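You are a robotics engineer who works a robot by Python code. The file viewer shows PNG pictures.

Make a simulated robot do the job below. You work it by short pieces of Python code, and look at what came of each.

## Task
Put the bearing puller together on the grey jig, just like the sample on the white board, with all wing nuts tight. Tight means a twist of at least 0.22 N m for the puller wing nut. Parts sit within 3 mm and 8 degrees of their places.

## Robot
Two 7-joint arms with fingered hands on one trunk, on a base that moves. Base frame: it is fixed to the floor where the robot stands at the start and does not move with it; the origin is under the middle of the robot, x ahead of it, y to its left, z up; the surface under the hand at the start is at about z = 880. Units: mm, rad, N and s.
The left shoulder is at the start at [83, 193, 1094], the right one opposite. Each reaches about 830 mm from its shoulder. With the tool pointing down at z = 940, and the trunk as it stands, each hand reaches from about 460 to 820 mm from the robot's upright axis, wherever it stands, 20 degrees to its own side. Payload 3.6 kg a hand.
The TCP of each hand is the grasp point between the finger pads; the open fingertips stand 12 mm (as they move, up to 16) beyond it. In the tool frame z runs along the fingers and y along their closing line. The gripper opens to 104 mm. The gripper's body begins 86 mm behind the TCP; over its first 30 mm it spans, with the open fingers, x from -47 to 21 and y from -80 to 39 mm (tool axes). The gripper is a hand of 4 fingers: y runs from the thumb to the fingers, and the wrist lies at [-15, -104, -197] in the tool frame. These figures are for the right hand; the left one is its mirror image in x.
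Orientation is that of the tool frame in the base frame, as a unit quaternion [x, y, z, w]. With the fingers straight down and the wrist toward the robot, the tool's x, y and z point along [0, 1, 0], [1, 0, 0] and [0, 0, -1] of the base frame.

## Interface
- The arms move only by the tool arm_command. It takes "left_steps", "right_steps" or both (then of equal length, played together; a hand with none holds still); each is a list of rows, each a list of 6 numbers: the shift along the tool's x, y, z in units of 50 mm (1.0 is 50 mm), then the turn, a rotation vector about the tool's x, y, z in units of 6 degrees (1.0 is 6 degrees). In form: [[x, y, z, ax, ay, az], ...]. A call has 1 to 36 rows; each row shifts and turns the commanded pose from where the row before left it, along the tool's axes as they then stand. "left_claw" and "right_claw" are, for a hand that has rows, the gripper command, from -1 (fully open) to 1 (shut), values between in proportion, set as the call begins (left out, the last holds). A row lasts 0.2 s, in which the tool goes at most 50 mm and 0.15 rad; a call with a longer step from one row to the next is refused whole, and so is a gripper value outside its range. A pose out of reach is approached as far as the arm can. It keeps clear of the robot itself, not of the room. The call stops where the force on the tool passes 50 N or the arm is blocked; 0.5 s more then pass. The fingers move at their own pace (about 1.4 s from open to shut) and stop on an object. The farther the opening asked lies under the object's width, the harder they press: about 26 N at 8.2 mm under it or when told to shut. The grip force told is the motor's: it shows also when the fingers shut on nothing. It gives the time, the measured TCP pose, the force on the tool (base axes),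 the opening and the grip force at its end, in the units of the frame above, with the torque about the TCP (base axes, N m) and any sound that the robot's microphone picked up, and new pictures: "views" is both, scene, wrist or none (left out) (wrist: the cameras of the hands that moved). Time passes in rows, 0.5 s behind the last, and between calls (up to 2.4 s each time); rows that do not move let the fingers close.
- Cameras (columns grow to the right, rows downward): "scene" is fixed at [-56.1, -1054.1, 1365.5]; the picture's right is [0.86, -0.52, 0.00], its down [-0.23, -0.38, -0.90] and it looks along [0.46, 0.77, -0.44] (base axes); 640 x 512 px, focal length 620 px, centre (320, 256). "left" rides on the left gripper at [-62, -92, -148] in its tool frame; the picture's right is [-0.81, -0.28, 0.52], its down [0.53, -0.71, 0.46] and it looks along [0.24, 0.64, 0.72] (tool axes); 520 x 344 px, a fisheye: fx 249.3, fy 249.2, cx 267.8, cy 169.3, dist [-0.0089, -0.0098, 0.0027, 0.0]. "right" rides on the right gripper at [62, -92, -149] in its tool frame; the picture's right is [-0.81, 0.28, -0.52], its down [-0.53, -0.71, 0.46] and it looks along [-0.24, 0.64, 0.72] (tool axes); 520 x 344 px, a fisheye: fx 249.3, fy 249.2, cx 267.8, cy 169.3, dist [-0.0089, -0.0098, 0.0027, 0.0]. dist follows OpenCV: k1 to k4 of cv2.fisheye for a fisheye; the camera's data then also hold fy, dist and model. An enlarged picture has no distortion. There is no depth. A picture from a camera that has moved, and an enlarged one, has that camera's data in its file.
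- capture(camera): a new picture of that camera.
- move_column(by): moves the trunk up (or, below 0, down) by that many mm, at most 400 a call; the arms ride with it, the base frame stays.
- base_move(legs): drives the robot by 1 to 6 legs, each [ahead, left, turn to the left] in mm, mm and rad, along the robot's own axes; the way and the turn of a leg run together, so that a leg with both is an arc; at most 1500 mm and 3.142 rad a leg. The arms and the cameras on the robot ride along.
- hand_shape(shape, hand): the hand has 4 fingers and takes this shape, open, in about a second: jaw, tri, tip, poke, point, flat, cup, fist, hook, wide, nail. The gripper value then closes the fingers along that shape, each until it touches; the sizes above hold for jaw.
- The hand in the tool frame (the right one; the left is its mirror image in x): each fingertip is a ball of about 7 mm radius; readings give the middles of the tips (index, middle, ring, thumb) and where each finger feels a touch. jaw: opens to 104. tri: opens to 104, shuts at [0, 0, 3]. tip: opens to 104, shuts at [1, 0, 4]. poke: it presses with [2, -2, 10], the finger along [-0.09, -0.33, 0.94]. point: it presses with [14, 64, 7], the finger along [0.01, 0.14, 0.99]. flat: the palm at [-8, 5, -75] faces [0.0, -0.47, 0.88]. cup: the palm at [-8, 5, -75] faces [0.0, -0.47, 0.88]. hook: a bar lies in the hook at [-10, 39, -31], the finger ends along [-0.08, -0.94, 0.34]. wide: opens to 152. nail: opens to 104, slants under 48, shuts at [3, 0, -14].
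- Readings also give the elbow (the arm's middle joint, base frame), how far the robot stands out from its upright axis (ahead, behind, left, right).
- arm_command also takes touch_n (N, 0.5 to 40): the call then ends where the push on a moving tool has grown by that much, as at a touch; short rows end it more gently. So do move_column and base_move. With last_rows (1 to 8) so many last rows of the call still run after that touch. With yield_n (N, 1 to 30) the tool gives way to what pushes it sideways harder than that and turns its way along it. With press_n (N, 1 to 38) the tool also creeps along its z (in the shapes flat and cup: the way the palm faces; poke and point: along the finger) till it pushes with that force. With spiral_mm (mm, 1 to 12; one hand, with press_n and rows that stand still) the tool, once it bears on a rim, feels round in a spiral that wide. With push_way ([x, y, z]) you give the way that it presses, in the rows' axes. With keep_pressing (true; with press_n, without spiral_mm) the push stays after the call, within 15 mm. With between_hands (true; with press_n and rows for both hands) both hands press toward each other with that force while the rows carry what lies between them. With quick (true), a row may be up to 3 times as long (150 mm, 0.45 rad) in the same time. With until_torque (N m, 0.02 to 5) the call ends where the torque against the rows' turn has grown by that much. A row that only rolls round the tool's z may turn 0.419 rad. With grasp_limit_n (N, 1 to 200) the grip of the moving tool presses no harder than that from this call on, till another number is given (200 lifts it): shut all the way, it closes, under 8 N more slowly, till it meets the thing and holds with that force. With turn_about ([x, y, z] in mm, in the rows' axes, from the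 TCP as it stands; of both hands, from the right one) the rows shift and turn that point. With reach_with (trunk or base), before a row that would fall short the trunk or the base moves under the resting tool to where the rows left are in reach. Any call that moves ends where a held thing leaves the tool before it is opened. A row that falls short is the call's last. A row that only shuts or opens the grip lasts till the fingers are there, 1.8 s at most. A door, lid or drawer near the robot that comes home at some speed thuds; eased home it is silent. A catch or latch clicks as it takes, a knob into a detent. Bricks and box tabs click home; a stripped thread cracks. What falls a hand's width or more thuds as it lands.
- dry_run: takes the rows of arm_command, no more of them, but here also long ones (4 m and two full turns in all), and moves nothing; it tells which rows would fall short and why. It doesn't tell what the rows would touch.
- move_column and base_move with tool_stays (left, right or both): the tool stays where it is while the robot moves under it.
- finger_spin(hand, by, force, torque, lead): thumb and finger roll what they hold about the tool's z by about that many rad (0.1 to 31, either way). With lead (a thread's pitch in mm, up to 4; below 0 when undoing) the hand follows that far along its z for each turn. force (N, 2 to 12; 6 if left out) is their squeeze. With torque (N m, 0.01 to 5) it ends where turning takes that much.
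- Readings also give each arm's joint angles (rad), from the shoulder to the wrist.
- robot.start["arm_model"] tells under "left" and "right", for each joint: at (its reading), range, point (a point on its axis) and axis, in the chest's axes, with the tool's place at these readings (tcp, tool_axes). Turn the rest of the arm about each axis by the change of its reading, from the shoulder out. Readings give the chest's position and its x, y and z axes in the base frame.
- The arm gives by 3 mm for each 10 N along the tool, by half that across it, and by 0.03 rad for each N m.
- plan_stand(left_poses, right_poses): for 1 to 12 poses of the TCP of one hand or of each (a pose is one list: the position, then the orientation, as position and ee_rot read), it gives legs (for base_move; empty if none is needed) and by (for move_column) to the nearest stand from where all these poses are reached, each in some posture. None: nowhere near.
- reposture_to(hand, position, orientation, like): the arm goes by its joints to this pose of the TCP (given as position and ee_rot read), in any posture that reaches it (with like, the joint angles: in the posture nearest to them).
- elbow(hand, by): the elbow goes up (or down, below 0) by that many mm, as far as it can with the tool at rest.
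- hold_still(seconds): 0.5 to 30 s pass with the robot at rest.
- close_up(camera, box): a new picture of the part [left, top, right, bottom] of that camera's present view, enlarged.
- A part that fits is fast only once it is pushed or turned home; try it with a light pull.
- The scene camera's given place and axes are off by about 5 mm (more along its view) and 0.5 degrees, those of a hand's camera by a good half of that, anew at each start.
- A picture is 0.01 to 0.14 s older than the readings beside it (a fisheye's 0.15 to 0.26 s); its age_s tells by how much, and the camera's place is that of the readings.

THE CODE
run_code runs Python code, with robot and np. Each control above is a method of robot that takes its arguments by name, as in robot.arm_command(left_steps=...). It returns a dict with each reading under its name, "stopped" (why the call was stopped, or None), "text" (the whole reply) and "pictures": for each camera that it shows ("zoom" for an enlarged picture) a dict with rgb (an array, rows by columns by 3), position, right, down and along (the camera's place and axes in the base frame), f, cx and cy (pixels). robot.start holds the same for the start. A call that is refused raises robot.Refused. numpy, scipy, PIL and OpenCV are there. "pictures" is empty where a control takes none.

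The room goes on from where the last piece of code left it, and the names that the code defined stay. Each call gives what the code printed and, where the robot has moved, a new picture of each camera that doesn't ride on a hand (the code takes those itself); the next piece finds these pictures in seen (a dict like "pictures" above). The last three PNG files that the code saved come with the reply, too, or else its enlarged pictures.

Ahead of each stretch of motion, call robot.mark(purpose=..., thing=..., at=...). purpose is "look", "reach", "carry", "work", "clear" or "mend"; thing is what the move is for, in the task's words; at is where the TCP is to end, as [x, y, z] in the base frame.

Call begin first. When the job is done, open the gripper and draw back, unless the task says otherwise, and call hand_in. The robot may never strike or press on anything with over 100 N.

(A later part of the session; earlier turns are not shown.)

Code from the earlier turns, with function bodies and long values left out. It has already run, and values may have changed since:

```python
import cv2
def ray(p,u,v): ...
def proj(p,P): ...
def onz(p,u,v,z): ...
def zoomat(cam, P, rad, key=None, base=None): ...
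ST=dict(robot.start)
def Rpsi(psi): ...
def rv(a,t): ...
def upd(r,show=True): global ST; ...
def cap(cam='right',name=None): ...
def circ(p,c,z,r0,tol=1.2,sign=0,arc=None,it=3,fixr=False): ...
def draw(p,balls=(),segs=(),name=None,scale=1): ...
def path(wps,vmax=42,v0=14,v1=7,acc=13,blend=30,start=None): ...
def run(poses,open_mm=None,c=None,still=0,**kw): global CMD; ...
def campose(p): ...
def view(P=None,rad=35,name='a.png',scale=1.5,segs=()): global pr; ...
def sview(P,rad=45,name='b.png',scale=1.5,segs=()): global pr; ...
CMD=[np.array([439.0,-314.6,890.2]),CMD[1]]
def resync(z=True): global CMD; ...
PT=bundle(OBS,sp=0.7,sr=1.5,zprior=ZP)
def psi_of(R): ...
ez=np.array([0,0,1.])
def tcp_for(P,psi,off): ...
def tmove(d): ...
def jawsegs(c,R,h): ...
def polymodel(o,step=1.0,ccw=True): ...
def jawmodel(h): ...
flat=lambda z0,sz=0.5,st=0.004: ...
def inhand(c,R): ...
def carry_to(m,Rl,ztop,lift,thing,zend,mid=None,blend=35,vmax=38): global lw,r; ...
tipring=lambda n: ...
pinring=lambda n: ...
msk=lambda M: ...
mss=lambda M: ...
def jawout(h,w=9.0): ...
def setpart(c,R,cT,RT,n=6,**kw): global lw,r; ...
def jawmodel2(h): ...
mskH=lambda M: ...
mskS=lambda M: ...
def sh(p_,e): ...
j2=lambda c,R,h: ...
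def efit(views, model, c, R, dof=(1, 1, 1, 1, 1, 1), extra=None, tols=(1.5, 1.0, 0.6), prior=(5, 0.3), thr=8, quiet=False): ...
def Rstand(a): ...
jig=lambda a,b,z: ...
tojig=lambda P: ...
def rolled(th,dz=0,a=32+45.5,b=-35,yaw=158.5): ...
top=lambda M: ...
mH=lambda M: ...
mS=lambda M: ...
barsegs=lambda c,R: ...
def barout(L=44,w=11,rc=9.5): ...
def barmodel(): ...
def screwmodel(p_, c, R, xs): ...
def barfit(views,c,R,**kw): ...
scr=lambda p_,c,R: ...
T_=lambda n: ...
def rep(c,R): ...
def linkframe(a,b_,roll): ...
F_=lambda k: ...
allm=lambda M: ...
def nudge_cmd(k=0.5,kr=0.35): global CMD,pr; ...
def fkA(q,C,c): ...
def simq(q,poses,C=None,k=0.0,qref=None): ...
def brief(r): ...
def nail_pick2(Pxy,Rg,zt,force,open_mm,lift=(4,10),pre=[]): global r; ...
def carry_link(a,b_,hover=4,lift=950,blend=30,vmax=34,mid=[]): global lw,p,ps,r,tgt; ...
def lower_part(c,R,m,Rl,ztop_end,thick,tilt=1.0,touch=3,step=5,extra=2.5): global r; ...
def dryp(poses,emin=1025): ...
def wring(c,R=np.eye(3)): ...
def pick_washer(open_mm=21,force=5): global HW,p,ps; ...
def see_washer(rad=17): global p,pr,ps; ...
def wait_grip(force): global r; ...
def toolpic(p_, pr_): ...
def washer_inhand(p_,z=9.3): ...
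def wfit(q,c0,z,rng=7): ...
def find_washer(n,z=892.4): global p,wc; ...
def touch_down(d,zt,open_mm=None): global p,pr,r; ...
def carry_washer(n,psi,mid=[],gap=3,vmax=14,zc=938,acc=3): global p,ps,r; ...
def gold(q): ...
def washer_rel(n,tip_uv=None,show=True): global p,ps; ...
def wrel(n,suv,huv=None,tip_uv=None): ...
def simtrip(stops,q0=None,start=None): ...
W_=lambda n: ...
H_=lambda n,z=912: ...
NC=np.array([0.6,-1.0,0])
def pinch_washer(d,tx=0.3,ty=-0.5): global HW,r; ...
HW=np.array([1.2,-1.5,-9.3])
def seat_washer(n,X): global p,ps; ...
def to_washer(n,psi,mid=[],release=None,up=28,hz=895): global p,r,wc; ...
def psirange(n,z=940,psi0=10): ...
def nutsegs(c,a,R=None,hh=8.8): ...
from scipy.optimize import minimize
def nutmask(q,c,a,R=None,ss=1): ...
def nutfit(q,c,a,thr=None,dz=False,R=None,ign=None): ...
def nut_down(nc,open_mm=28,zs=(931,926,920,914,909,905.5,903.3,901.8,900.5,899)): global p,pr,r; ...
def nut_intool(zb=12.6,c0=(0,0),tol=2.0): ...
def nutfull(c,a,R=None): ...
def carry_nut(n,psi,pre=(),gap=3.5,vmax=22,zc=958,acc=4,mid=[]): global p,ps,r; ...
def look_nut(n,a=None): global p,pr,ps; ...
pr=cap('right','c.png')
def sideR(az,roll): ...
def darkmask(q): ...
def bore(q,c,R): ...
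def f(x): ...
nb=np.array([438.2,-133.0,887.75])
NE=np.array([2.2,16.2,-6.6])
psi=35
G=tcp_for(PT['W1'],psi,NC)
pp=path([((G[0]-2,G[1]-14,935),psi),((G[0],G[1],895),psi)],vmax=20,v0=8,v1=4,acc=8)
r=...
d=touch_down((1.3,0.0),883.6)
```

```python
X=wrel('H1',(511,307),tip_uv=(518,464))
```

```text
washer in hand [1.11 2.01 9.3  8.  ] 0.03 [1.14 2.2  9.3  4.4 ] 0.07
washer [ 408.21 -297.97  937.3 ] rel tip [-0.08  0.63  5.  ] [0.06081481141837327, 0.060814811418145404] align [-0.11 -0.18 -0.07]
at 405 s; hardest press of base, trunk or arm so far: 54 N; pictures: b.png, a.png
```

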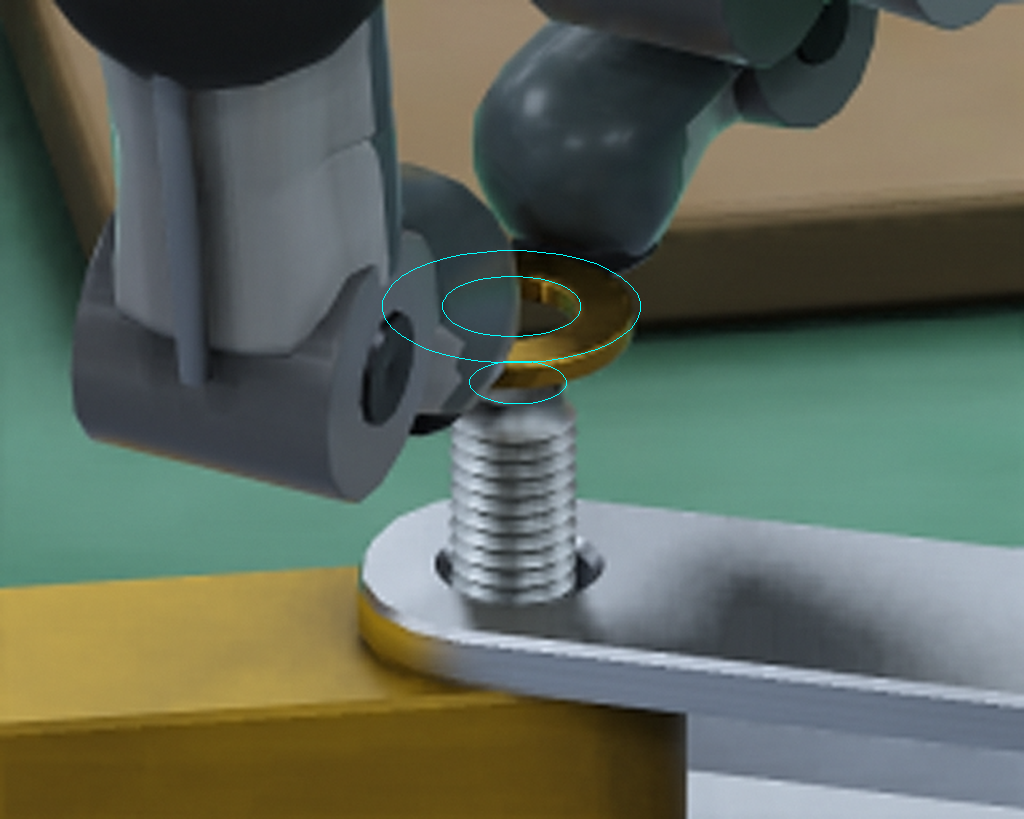

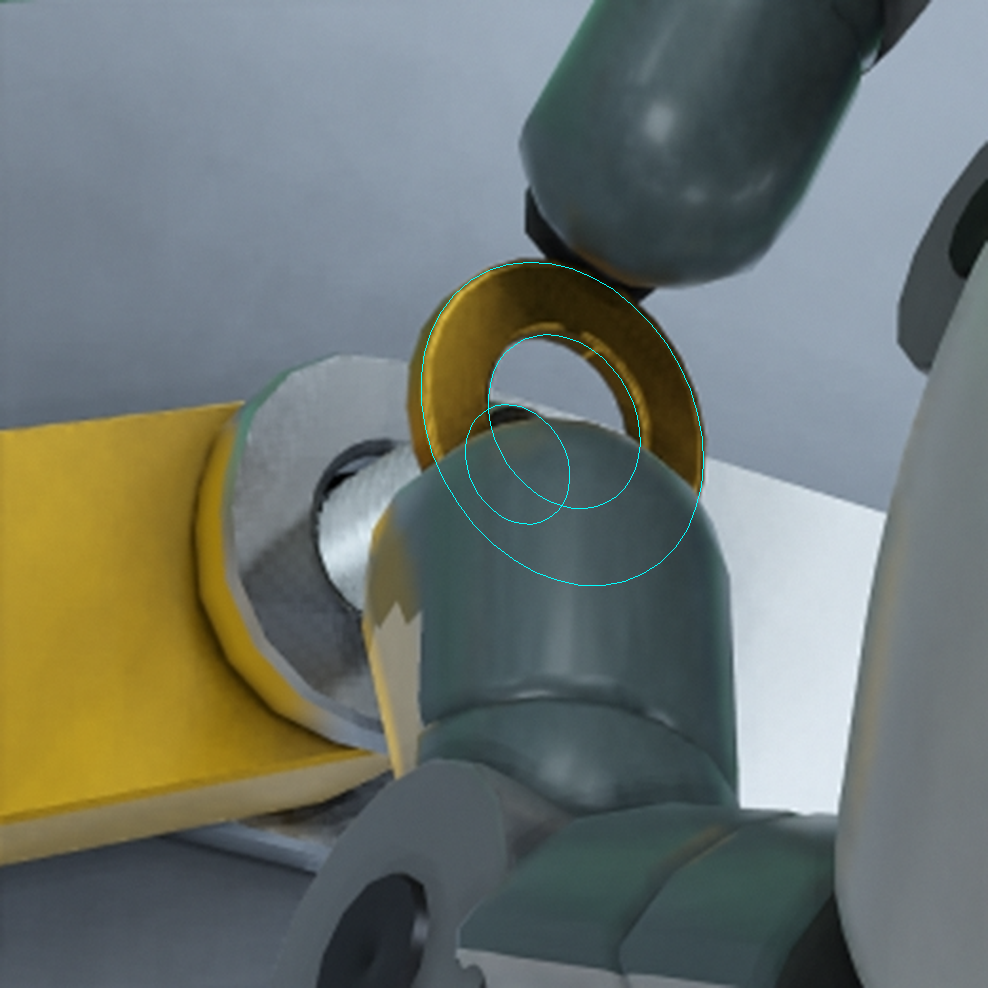

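```python
seat_washer('H1',X)
```

```text
dry: 9 every row is in reach | elbow low 1095 clear 120 end [  44. -311. 1096.] camrad 84 margin 0.34
t 407.1 pos [ 410.9 -299.3  912.7] psi 30.00 err [ 0.16 -0.37  2.  ] [-1.  -1.7 -0. ] F [-0.5, -0.8, 0.5] T [-0.03, -0.01, 0.01] open 9.7 grip 3.1 elbow z 1096.8 stop stopped in row 9 (right hand): the force on the tool changed by as much as was asked; the commanded pose now lies on the row's line, as far along as the tool got
  tips [3.2, 11.3, -14.0] [2.4, -14.8, -13.7] q [2.136, 2.224, -1.51, 2.101, 2.002, -1.093, -0.698]
   right_touch : [[1.0, 5.9, -6.8], None, None, [2.9, -10.0, -7.3]]
left to go 0.19836377059891674
campose [ 410.09 -299.76  912.71]
at 407 s; hardest press of base, trunk or arm so far: 54 N; pictures: scene, b.png, a.png
```

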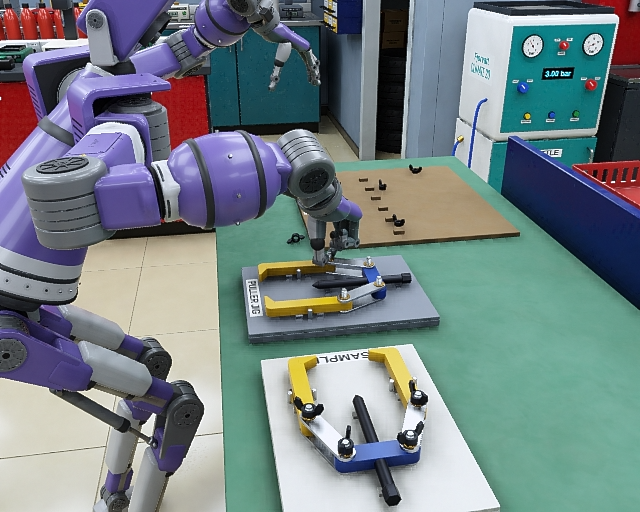

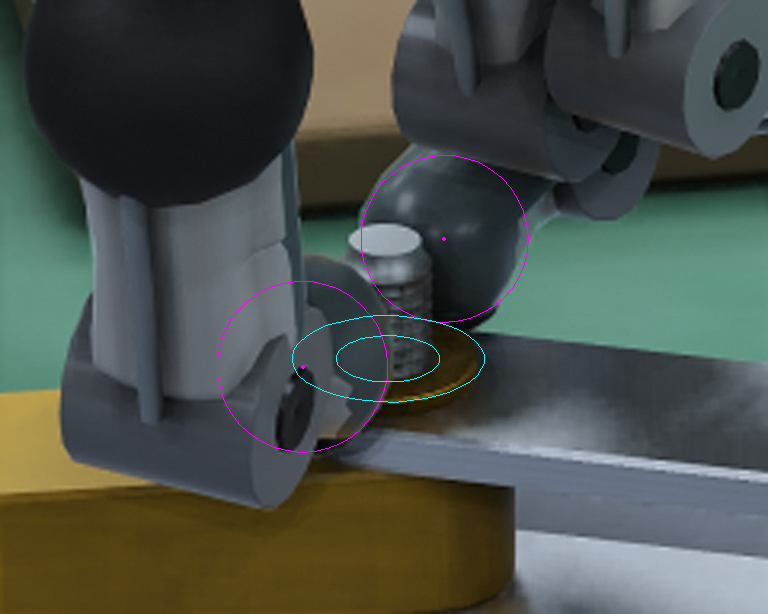

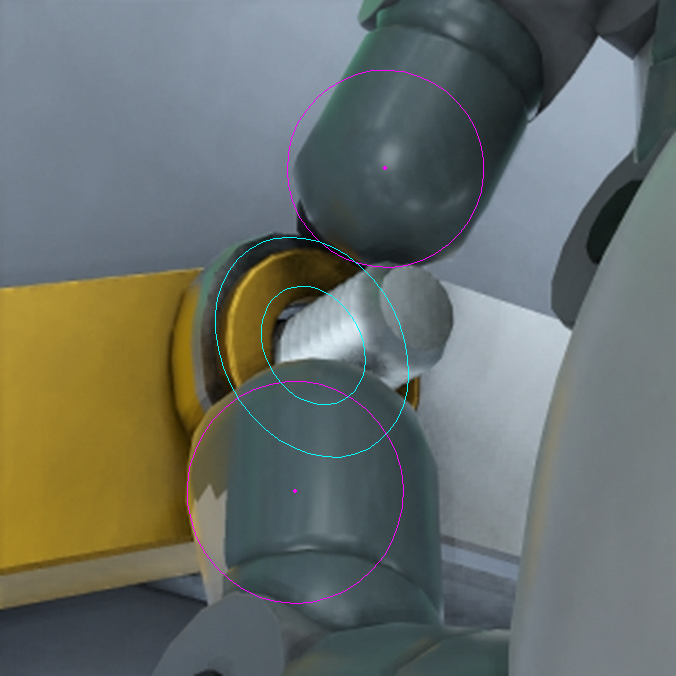

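```python
az=57.5; uf=np.array([np.cos(np.radians(az)),np.sin(np.radians(az)),0]); Rg=Rpsi(az); C0=nb-3*uf+[0,0,7.75]; G=C0-Rg@NE
U=CMD[0]+[0,0,28]
pp=path([(U,CMD[1]),((G[0]-3,G[1]-25,930),az),(G+[0,0,5],az)],vmax=30,v0=8,v1=4,acc=9)
if dryp(pp+[(G,Rg),(G+uf*15-[0,0,5],Rg),(G+uf*26,Rg)]):
    robot.mark(purpose='clear',thing='washer',at=U.tolist()); r=run([],open_mm=28,still=1)
    robot.mark(purpose='mend',thing='wing nut',at=G.tolist()); r=run(pp,still=2); nudge_cmd(0.8)
    P_,R_=campose(pr); ne=P_+R_@NE; sg=nutfull(nb,0,sideR(az,20.5))+[[ne+R_@[t,0,0] for t in (-4,4)]]
    p=view(P=nb-6*uf,rad=24,scale=1.7,segs=sg); ps=sview(nb+[0,0,6],28,scale=1.4,segs=sg)
```

```text
dry: 14 every row is in reach | elbow low 1097 clear 122 end [ 138. -347. 1099.] camrad 88 margin 0.11
t 408.4 pos [ 411.  -299.2  912.6] psi 30.00 err [ 0.26 -0.27 -0.1 ] [-1.  -1.7 -0. ] F [-0.6, -0.1, 0.6] T [0.0, 0.0, -0.01] open 27.5 grip 0.1 elbow z 1096.8 stop None
  tips [1.6, 20.9, -12.5] [2.5, -22.1, -14.8] q [2.136, 2.224, -1.51, 2.101, 2.002, -1.093, -0.698]
   right_mean force : [0.08, -0.2, -0.08]
t 411.1 pos [ 429.4 -149.   893.6] psi 57.26 err [-0.34  1.38 -0.3 ] [ 0.   0.  -4.2] F [-0.1, -0.5, 0.9] T [0.03, -0.02, -0.02] open 27.5 grip 0.0 elbow z 1102.1 stop None
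  tips [1.6, 20.9, -12.5] [2.5, -22.1, -14.8] q [2.07, 1.984, -1.524, 2.382, 1.969, -1.002, -0.689]
   right_mean force : [0.18, -0.01, 0.26]
campose [ 428.07 -149.68  893.15]
at 411 s; hardest press of base, trunk or arm so far: 54 N; pictures: scene, a.png, b.png
```

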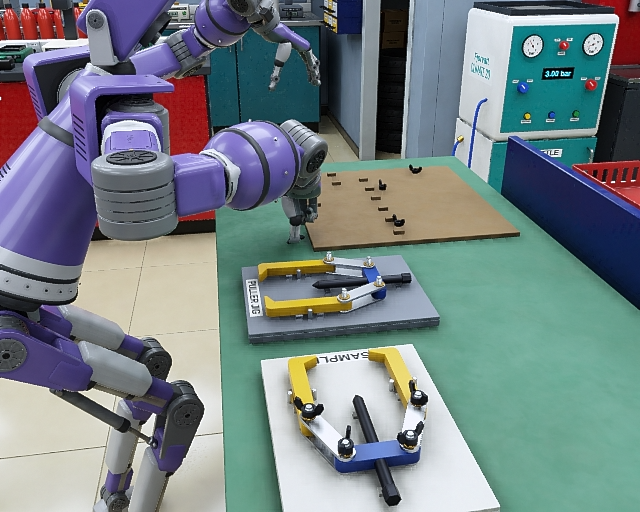

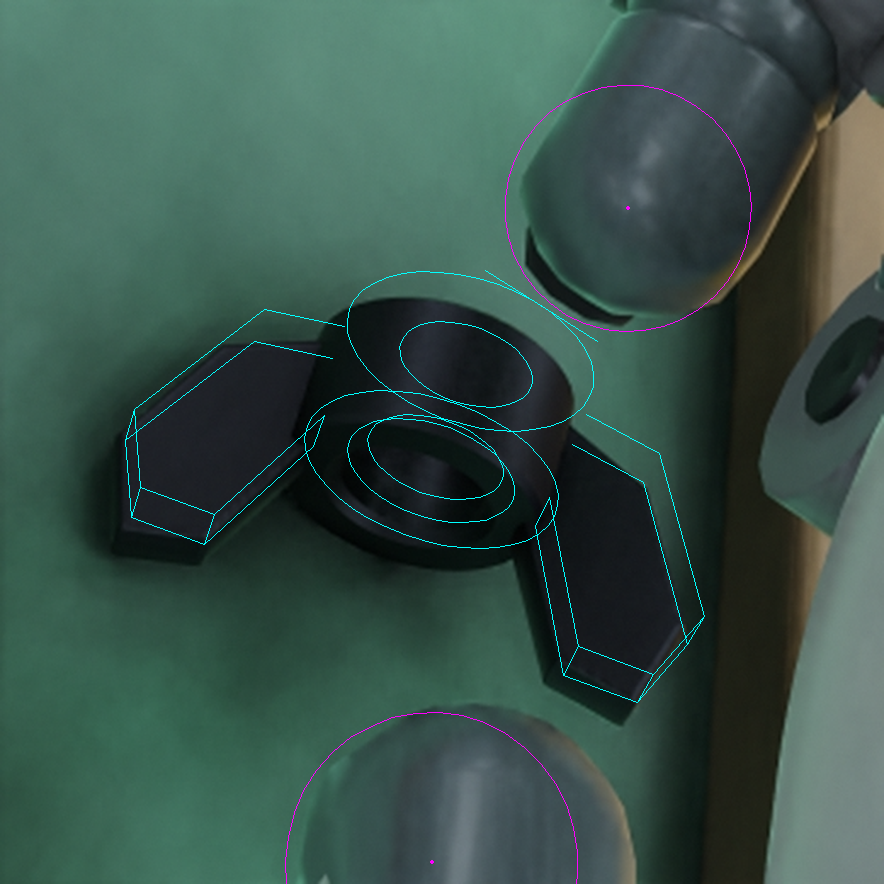

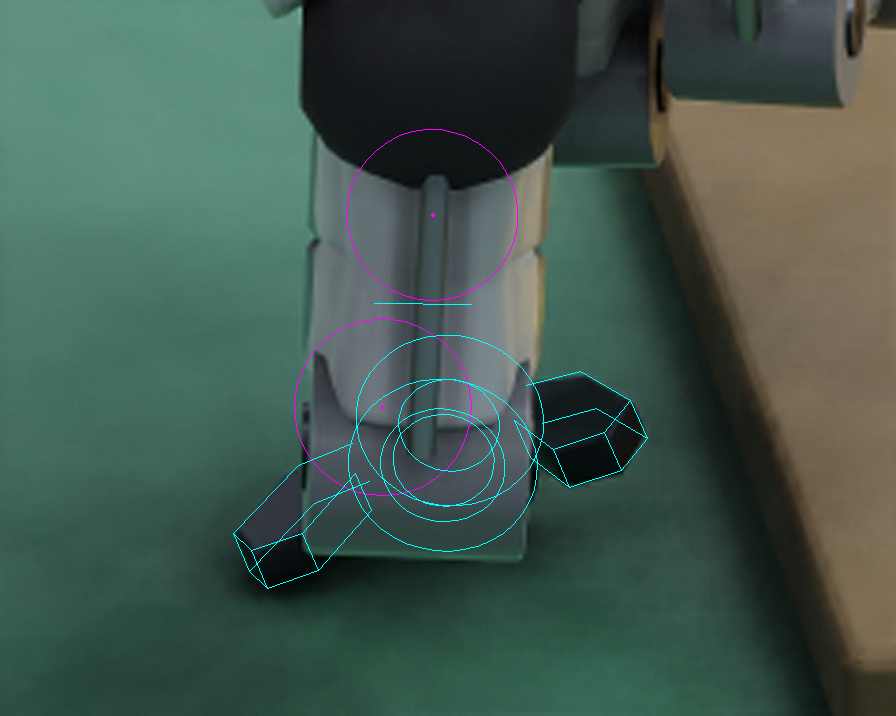

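```python
D=darkmask(p); g=p['rgb'].astype(np.float32); D=D*(g.max(2)<60)
def f(x):
    R=sideR(x[2]*5,20.5); c=np.array([x[0],x[1],887.75]); return -((nutmask(p,c,0,R)-bore(p,c,R))*(2*D-1)).sum()
x=np.array([437.5,-134.5,11.5]); x=minimize(f,x,method='Nelder-Mead',options=dict(initial_simplex=np.vstack([x,x+np.eye(3)]))).x; print(x*[1,1,5])
nbh=np.array([x[0],x[1],887.75]); P_,R_=campose(pr)
q=toolpic(p,pr)
for uv in [(527,265),(560,297),(627,326)]: print(onz(q,uv[0]/1.7,uv[1]/1.7,6.6)*[1,-1,-1])
print('contact in tool',R_.T@(nbh-3*uf+[0,0,7.75]-P_))
draw(p,(),nutfull(nbh,0,sideR(x[2]*5,20.5)),name='a.png',scale=1.7);
```

```text
[ 436.84 -133.33   60.26]
[ 3.85 18.14 -6.6 ]
[ 1.27 17.47 -6.6 ]
[-3.34 18.32 -6.6 ]
contact in tool [ 1.44 15.5  -2.34]
at 411 s; hardest press of base, trunk or arm so far: 54 N; pictures: a.png
```

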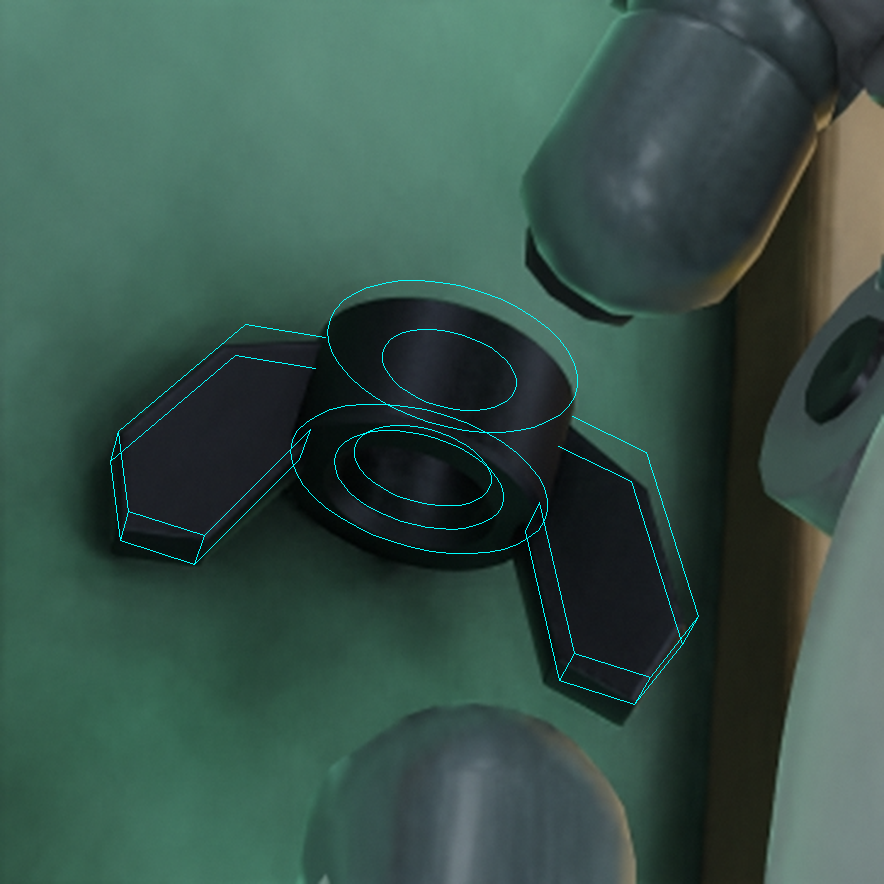

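```python
G=tmove((0.7,-2.6,0)); R0=Rpsi(psi_of(CMD[1])); pp=[(G-[0,0,z],R0) for z in (0.3,1.5,2.8,4,5,6,7)]
if dryp(pp):
    r=run(pp,touch_n=1.2)
    if r['stopped']: resync()
    print('went down',G[2]-CMD[0][2])
    p=view(P=nb-6*uf,rad=24,scale=1.7); q=toolpic(p,pr)
    sg=nutfull((0.8,-20.3,5.8-7.75),0,sideR(-90,20.5))+[[np.array([t,-17.3,5.8]) for t in (-3.2,4.8)]]
    draw(q,(),sg,name='a.png',scale=1.7); ps=sview(nb+[0,0,6],28,scale=1.2,segs=nutfull(nb,0,sideR(az,20.5)))
```

```text
dry: 7 every row is in reach | elbow low 1102 clear 127 end [ 110. -339. 1103.] camrad 86 margin 0.13
t 413.2 pos [ 428.7 -152.3  888.7] psi 57.26 err [ 1.75 -0.94  2.22] [ 0.   0.  -2.9] F [0.0, 0.4, 0.2] T [0.0, -0.03, -0.01] open 27.8 grip 0.2 elbow z 1099.7 stop stopped in row 7 (right hand): the force on the tool changed by as much as was asked; the commanded pose now lies on the row's line, as far along as the tool got
  tips [2.0, 20.9, -14.0] [2.5, -22.1, -14.8] q [2.061, 1.99, -1.538, 2.375, 1.967, -0.99, -0.712]
   right_touch : [[5.9, 16.9, -6.0], None, None, None]
went down 4.780759531121248
campose [ 427.   -152.59  888.44]
at 413 s; hardest press of base, trunk or arm so far: 54 N; pictures: scene, a.png, b.png
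```

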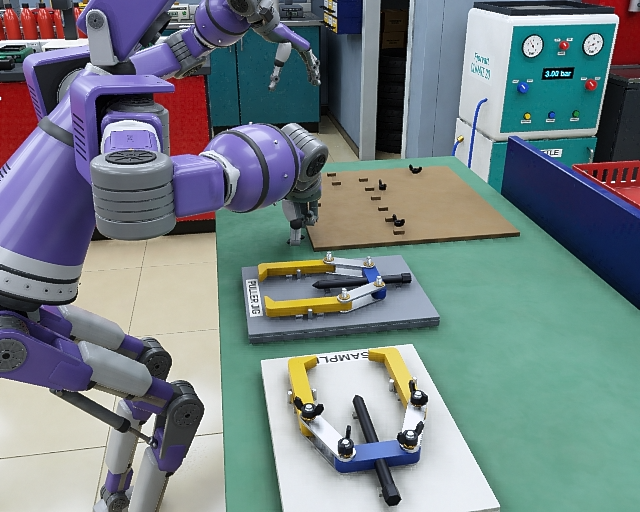

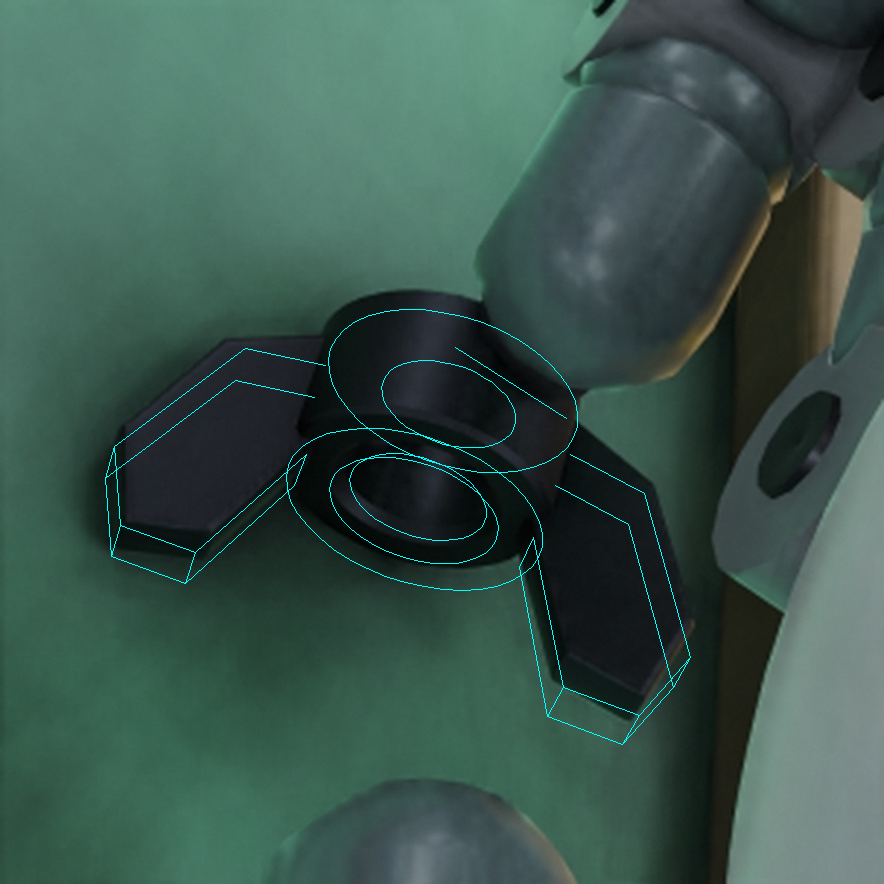

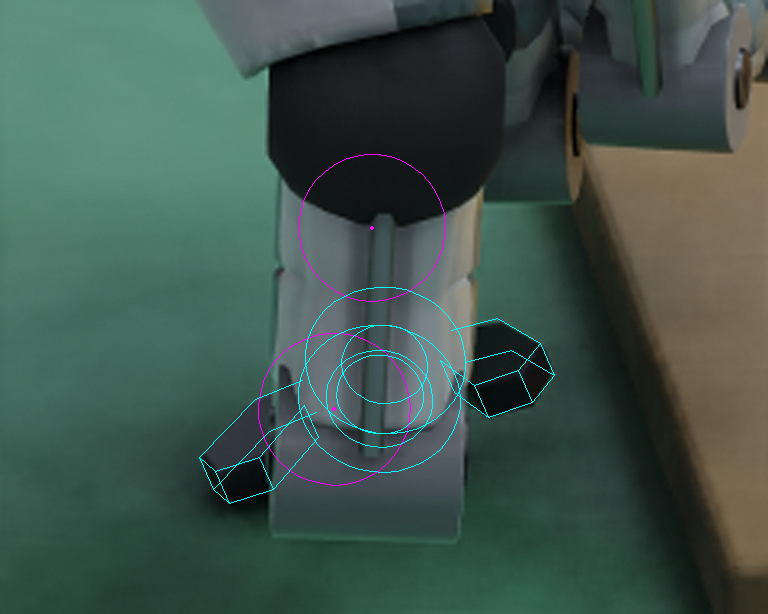

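```python
p0=CMD[0].copy(); R0=CMD[1]; f0=np.radians(-14.5)
arc=lambda t:p0+uf*(16*np.sin(f0+np.radians(t))-16*np.sin(f0))+ez*(16*np.cos(f0+np.radians(t))-16*np.cos(f0))
pp=[(p0-[0,0,0.4],R0)]*2+[(arc(t)-[0,0,0.4],R0) for t in (4,10,17,24,31,38,45,51,56)]
robot.mark(purpose='mend',thing='wing nut',at=arc(56).tolist())
r=run(pp,press_n=2); resync(); print(CMD[0]-p0)
p=view(P=nb+2*uf,rad=26,scale=1.7); ps=sview(nb+[0,0,6],28,scale=1.2,segs=nutfull(nb,0,sideR(az,20.5)))
```

```text
t 415.8 pos [ 436.  -140.   883.9] psi 57.26 err [ 1.21 -0.96 -0.89] [ 0.   0.  -2.9] F [0.3, -0.2, 0.4] T [0.01, 0.02, -0.03] open 28.0 grip 0.0 elbow z 1107.0 stop None
  tips [2.0, 20.9, -14.0] [2.5, -22.1, -14.8] q [2.04, 1.944, -1.541, 2.388, 1.922, -0.949, -0.654]
[ 7.85 12.32 -4.8 ]
campose [ 435.7  -140.82  883.53]
at 416 s; hardest press of base, trunk or arm so far: 54 N; pictures: scene, a.png, b.png
```

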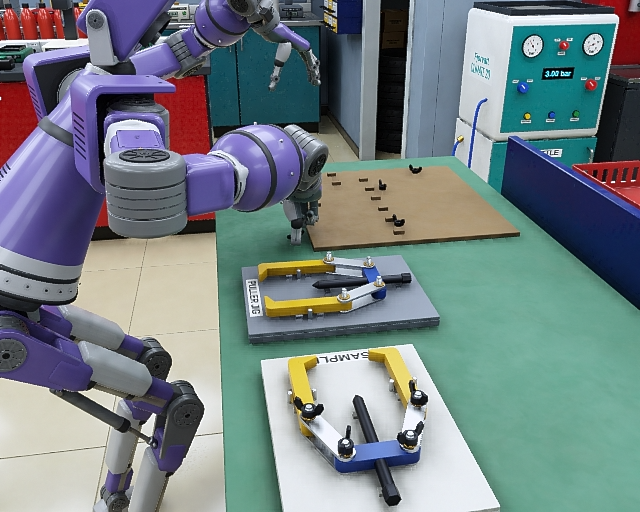

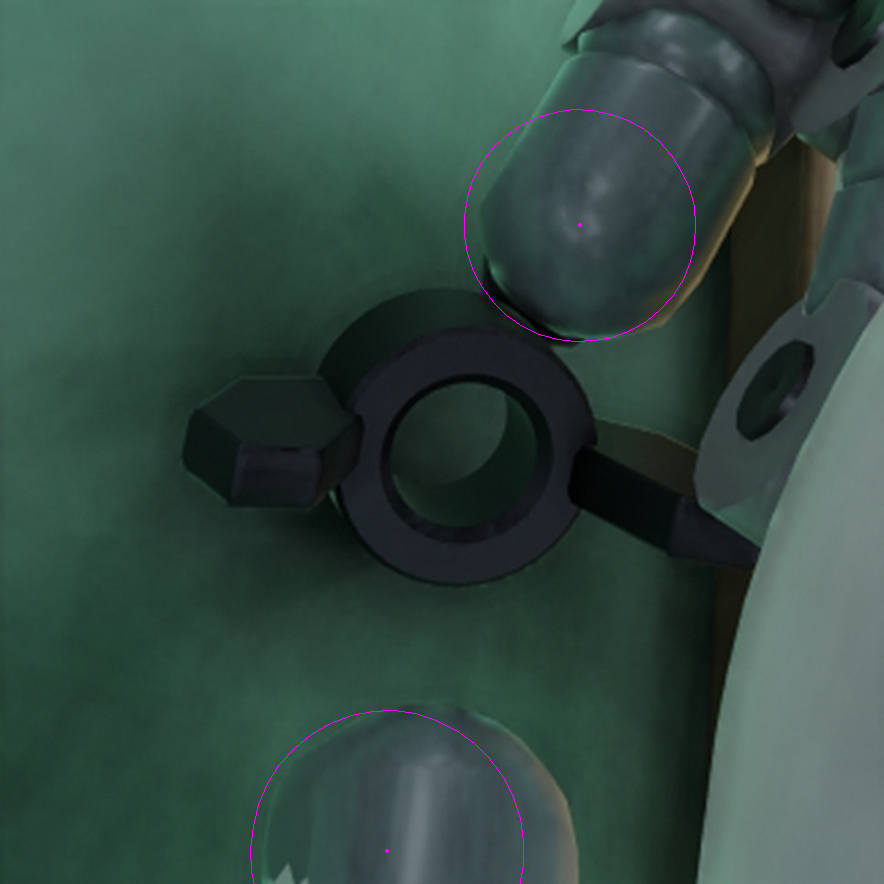

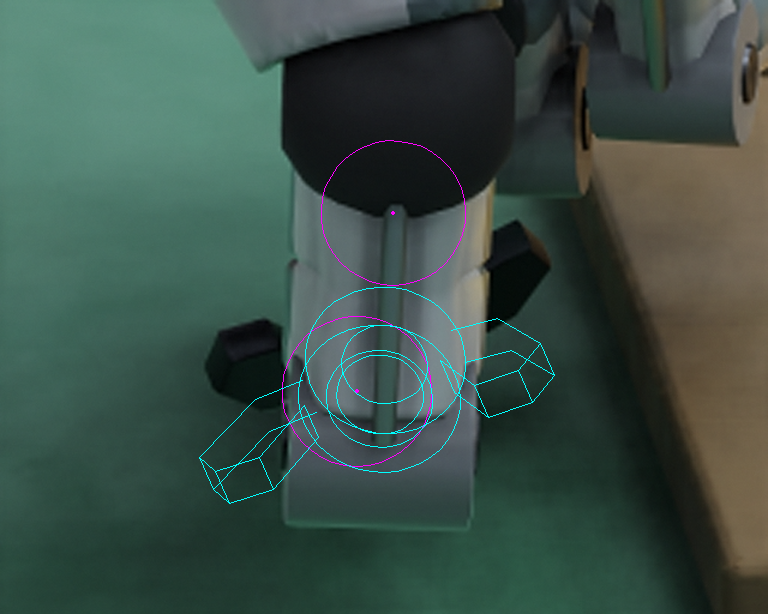

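```python
p0=CMD[0].copy(); pp=[(p0+uf*s+ez*z,R0) for s,z in ((1.5,0),(3.5,0.2),(6,0.6),(8.5,1),(10,1.5))]
robot.mark(purpose='mend',thing='wing nut',at=pp[-1][0].tolist())
r=run(pp,still=1); nudge_cmd(0.6)
p=view(P=nb+8*uf,rad=26,scale=1.7); ps=sview(nb+8*uf+[0,0,3],28,scale=1.2)
```

```text
t 417.1 pos [ 442.5 -131.6  884.7] psi 57.26 err [ 2.33 -1.   -0.7 ] [ 0.   0.  -2.9] F [-0.8, 0.1, 0.0] T [0.01, -0.01, 0.02] open 28.0 grip 0.0 elbow z 1104.1 stop None
  tips [2.0, 20.9, -14.0] [2.5, -22.1, -14.8] q [2.033, 1.915, -1.531, 2.398, 1.899, -0.939, -0.606]
campose [ 441.58 -132.57  883.97]
at 417 s; hardest press of base, trunk or arm so far: 54 N; pictures: scene, a.png, b.png
```

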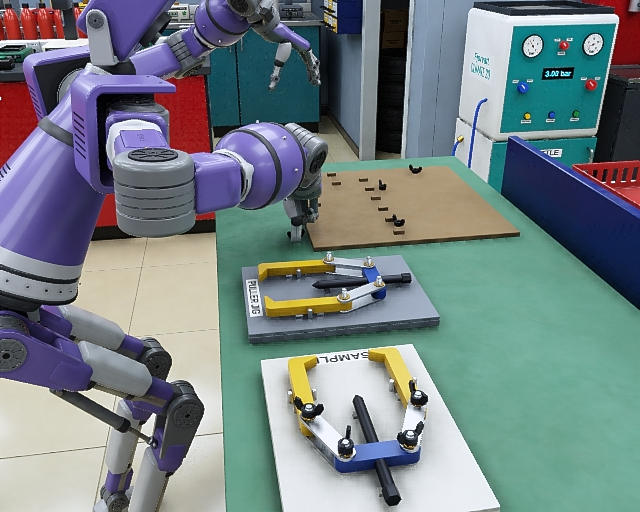

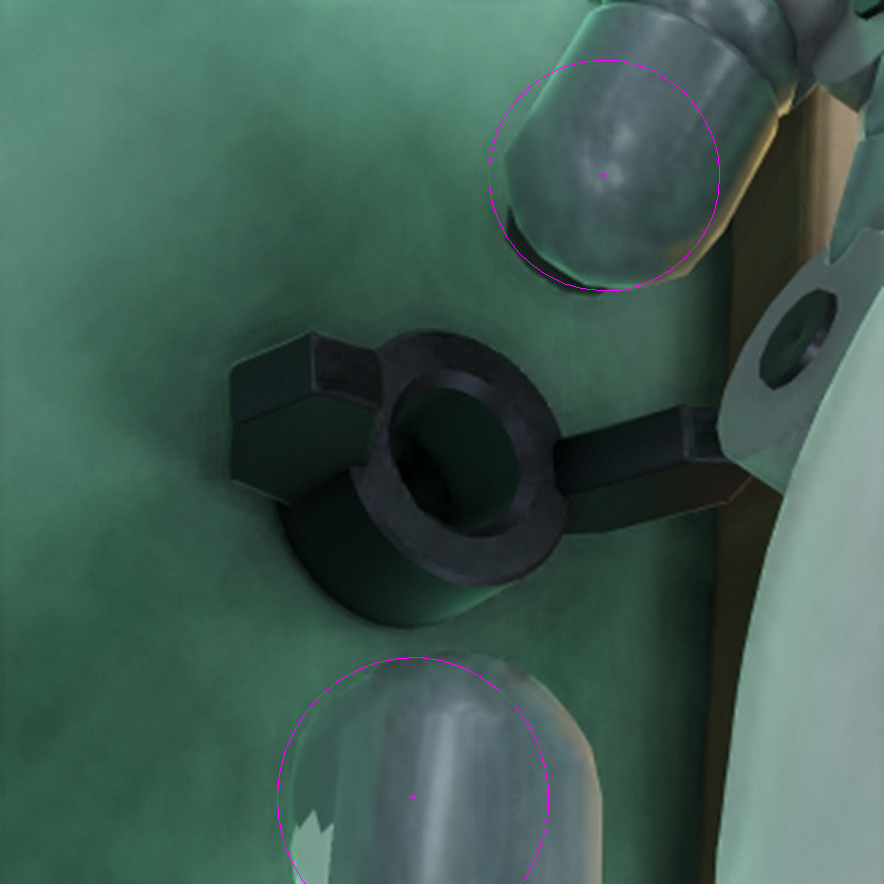

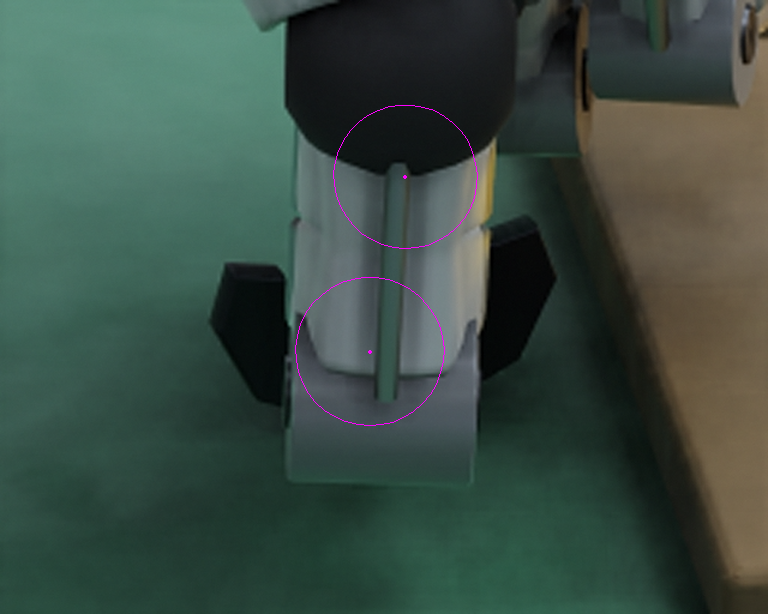

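```python
c0=np.append((nb+8*uf)[:2],880.); c1,e1=circ(p,c0,888.8,5.15,tol=2.5,fixr=True); c2,e2=circ(p,c1,888.8,7.7,tol=0.9,fixr=True); print(c1,e1,c2,e2)
nc=np.array([c2[0],c2[1],880.]); P_,R_=campose(pr); print('in tool',R_.T@(nc-P_))
def wingang(p,nc,a0,rng=40,hh=17.5):
    g=cv2.GaussianBlur(p['rgb'].astype(np.float32),(0,0),1); gm=np.sqrt((cv2.Sobel(g,cv2.CV_32F,1,0)**2+cv2.Sobel(g,cv2.CV_32F,0,1)**2).sum(2)); gm=cv2.GaussianBlur(np.minimum(gm,60),(0,0),1.5)
    best=[]
    for a in np.arange(a0-rng,a0+rng,0.5):
        S=[np.array(s) for s in nutsegs(nc,a)[3:]]; Pn=np.concatenate([s[i]+np.outer(np.linspace(0,1,max(2,int(np.linalg.norm(s[i+1]-s[i])*2))),s[i+1]-s[i]) for s in S for i in range(len(s)-1)])
        uv=proj(p,Pn).astype(np.float32); best.append((cv2.remap(gm,uv[None,:,0],uv[None,:,1],cv2.INTER_LINEAR).mean(),a))
    return max(best)[1]
na=wingang(p,nc,125); print(na); draw(p,(),nutsegs(nc,na),name='a.png',scale=1.7)
q=toolpic(p,pr)
for uv in [(797,340),(720,425),(722,455),(780,495)]:
    d=ray(q,uv[0]/1.7,uv[1]/1.7); print([((q['position']+d*(x-q['position'][0])/d[0])*[1,-1,-1]).round(1) for x in (0,-2,-4)])
for uv in [(520,155),(580,155),(520,203)]:
    d=ray(ps,uv[0]/1.2,uv[1]/1.2); o=R_.T@(ps['position']-P_); dd=R_.T@d; print('scene',[(o+dd*(y-o[1])/dd[1]).round(1) for y in (0,5,10,30)])
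```

```text
[ 443.04 -128.03  888.8     5.15] 0.10604064533379143 [ 443.03 -128.21  888.8     7.7 ] 0.1366437036362882
in tool [1.14 4.46 3.96]
156.5
[array([  0. ,  -1.3, -37.5]), array([ -2. ,   1.6, -34. ]), array([ -4. ,   4.4, -30.6])]
[array([  0. ,  -4.2, -31.9]), array([ -2. ,  -1.5, -28.3]), array([ -4. ,   1.2, -24.8])]
[array([  0. ,  -6.5, -32.9]), array([ -2. ,  -3.9, -29.3]), array([ -4. ,  -1.2, -25.8])]
[array([  0. , -11.5, -39.3]), array([ -2. ,  -9. , -35.9]), array([ -4. ,  -6.5, -32.6])]
scene [array([-10.6,   0. , -25.5]), array([-10.3,   5. , -23.3]), array([ -9.9,  10. , -21.1]), array([ -8.6,  30. , -12.4])]
scene [array([-16.3,   0. , -25.6]), array([-16. ,   5. , -23.4]), array([-15.7,  10. , -21.2]), array([-14.6,  30. , -12.5])]
scene [array([-10.5,   0. , -20.5]), array([-10.2,   5. , -18.3]), array([ -9.9,  10. , -16.1]), array([-8.6, 30. , -7.3])]
at 417 s; hardest press of base, trunk or arm so far: 54 N; pictures: a.png
```

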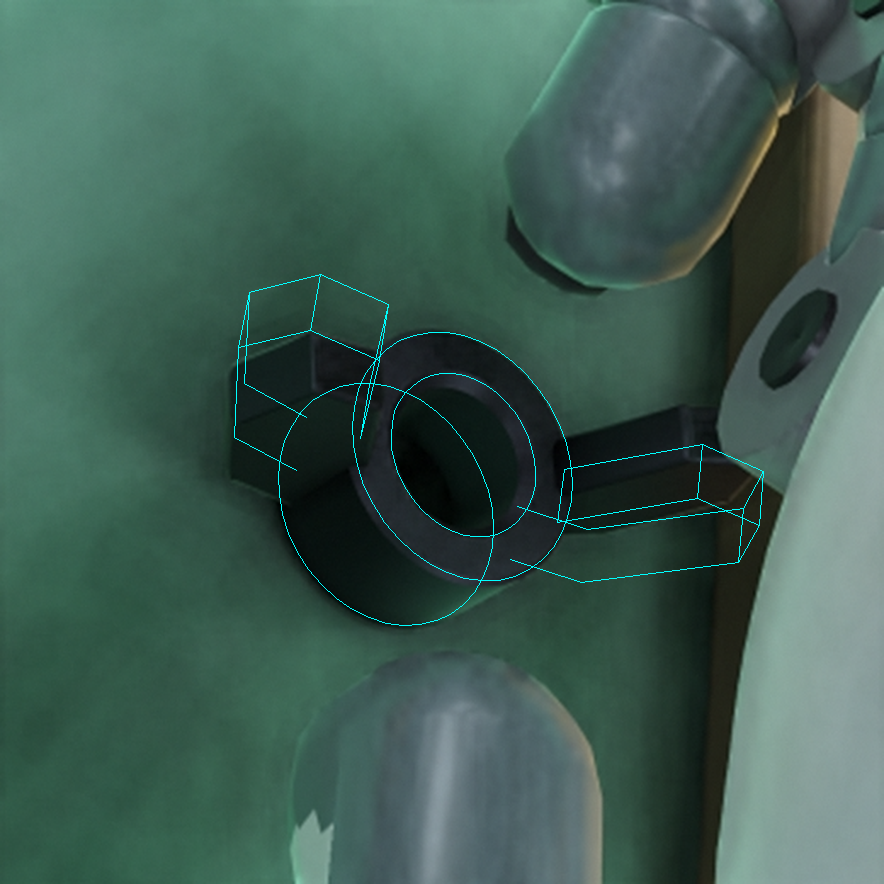

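```python
def nail_to_nut(nc,psi,zt,open_mm=None,tc=(1.0,-1.0,0)):
    global r,p,pr
    P_,R_=campose(pr); R1=Rpsi(psi); G=CMD[0]+(nc-P_)*[1,1,0]-(R1@np.array(tc))*[1,1,0]; z0=CMD[0][2]; ps0=psi_of(CMD[1]); dps=psi-ps0
    zs=[z for z in (z0-1,z0-3,zt+16,zt+10,zt+5,zt+2,zt+0.3,zt-1.2,zt-2.5,zt-4)]; zs=zs[:2]+[z for z in zs[2:] if z<z0-4.5]
    pp=[]
    for i,z in enumerate(zs):
        f=min(1,(i+1)/3); Ri=Rpsi(ps0+dps*f); g=CMD[0]+(G-CMD[0])*min(1,(i+1)/2); pp.append((np.array([g[0],g[1],z]),Ri))
    if not dryp(pp): return None
    r=run(pp,touch_n=1.5,open_mm=open_mm)
    if r['stopped']: resync()
    return see_nut()
def see_nut(zb=-7.0,c0=(1,1),tol=2.2,a=-20):
    global p,pr
    pr=cap('right'); P_,R_=campose(pr); p=zoomat('right',P_+R_@np.array([0,0,-14]),22,base=pr); q,h=nut_intool(zb,c0,tol); tw=[np.array(t)*[1,-1,-1] for t in ST['right_fingertips']]
    draw(q,[(tw[0],7),(tw[3],7)],nutsegs((h[0],-h[1],-zb),a),name='a.png',scale=1.7); return h
robot.mark(purpose='mend',thing='wing nut',at=[443.,-128.,873.])
h=nail_to_nut(nc,72,872.8); print(h)
```

```text
dry: 8 every row is in reach | elbow low 1098 clear 123 end [ 165. -351. 1099.] camrad 83 margin 0.14
t 418.9 pos [ 445.5 -128.   873.8] psi 71.81 err [ 1.5  -1.51  5.  ] [-0.3 -2.  -3.3] F [0.1, 0.0, -0.3] T [-0.01, 0.01, 0.0] open 28.0 grip 0.1 elbow z 1101.8 stop stopped in row 7 (right hand): the force on the tool changed by as much as was asked; the commanded pose now lies on the row's line, as far along as the tool got
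  tips [2.0, 20.9, -14.0] [2.5, -22.1, -14.8] q [2.021, 1.819, -1.548, 2.311, 2.012, -1.016, -0.887]
nut in tool 1.14 -0.98 0.12 | 1.47 -1.28 0.09
[ 1.14 -0.98 -7.  ]
at 419 s; hardest press of base, trunk or arm so far: 54 N; pictures: scene, a.png
```

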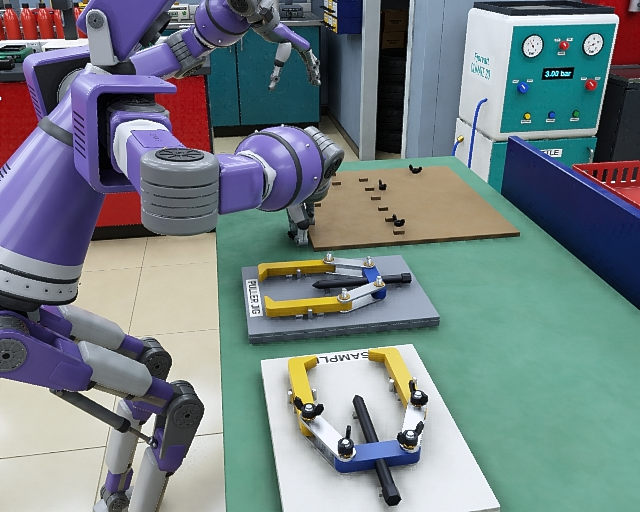

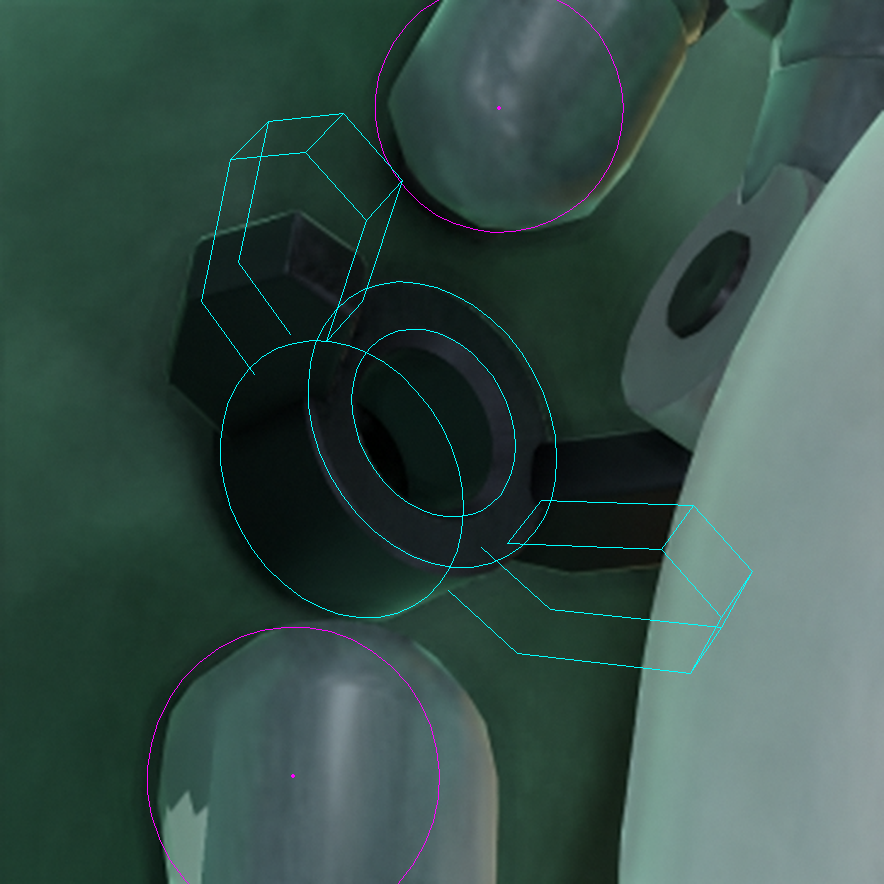

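```python
def turn_about_nut(h,dps,dz):
    # poses that turn the hand by dps (deg, list) about the upright through the in-tool point h, with height changes dz
    c=CMD[0]+CMD[1]@np.array(h); out=[]
    for a,z in zip(dps,dz):
        D=rv(ez,np.radians(a)); out.append((c+D@(CMD[0]-c)+[0,0,z],D@CMD[1]))
    return out
pp=turn_about_nut(h,(5,10.5,15,15,15,15,15),(0.8,1,1,-0.3,-1.5,-2.7,-4))
if dryp(pp):
    r=run(pp,touch_n=1.5)
    if r['stopped']: resync()
    h=see_nut(a=-10); print(h)
```

```text
dry: 7 every row is in reach | elbow low 1096 clear 71 end [ 192. -353. 1096.] camrad 75 margin 0.23
t 420.4 pos [ 443.4 -125.6  874.8] psi 86.79 err [-0.4   0.55  5.  ] [ 1.9 -4.  -3.6] F [-0.6, 0.0, 0.3] T [-0.03, 0.0, -0.06] open 28.0 grip 0.0 elbow z 1095.9 stop stopped in row 5 (right hand): the force on the tool changed by as much as was asked; the commanded pose now lies on the row's line, as far along as the tool got
  tips [2.0, 20.9, -14.0] [2.5, -22.1, -14.8] q [2.018, 1.731, -1.532, 2.229, 2.108, -1.154, -1.129]
   right_touch : [None, None, None, [-7.7, -45.9, -16.0]]
nut in tool 0.06 -0.21 0.24 | -0.45 -0.44 0.23
[ 0.06 -0.21 -7.  ]
at 420 s; hardest press of base, trunk or arm so far: 54 N; pictures: scene, a.png
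```

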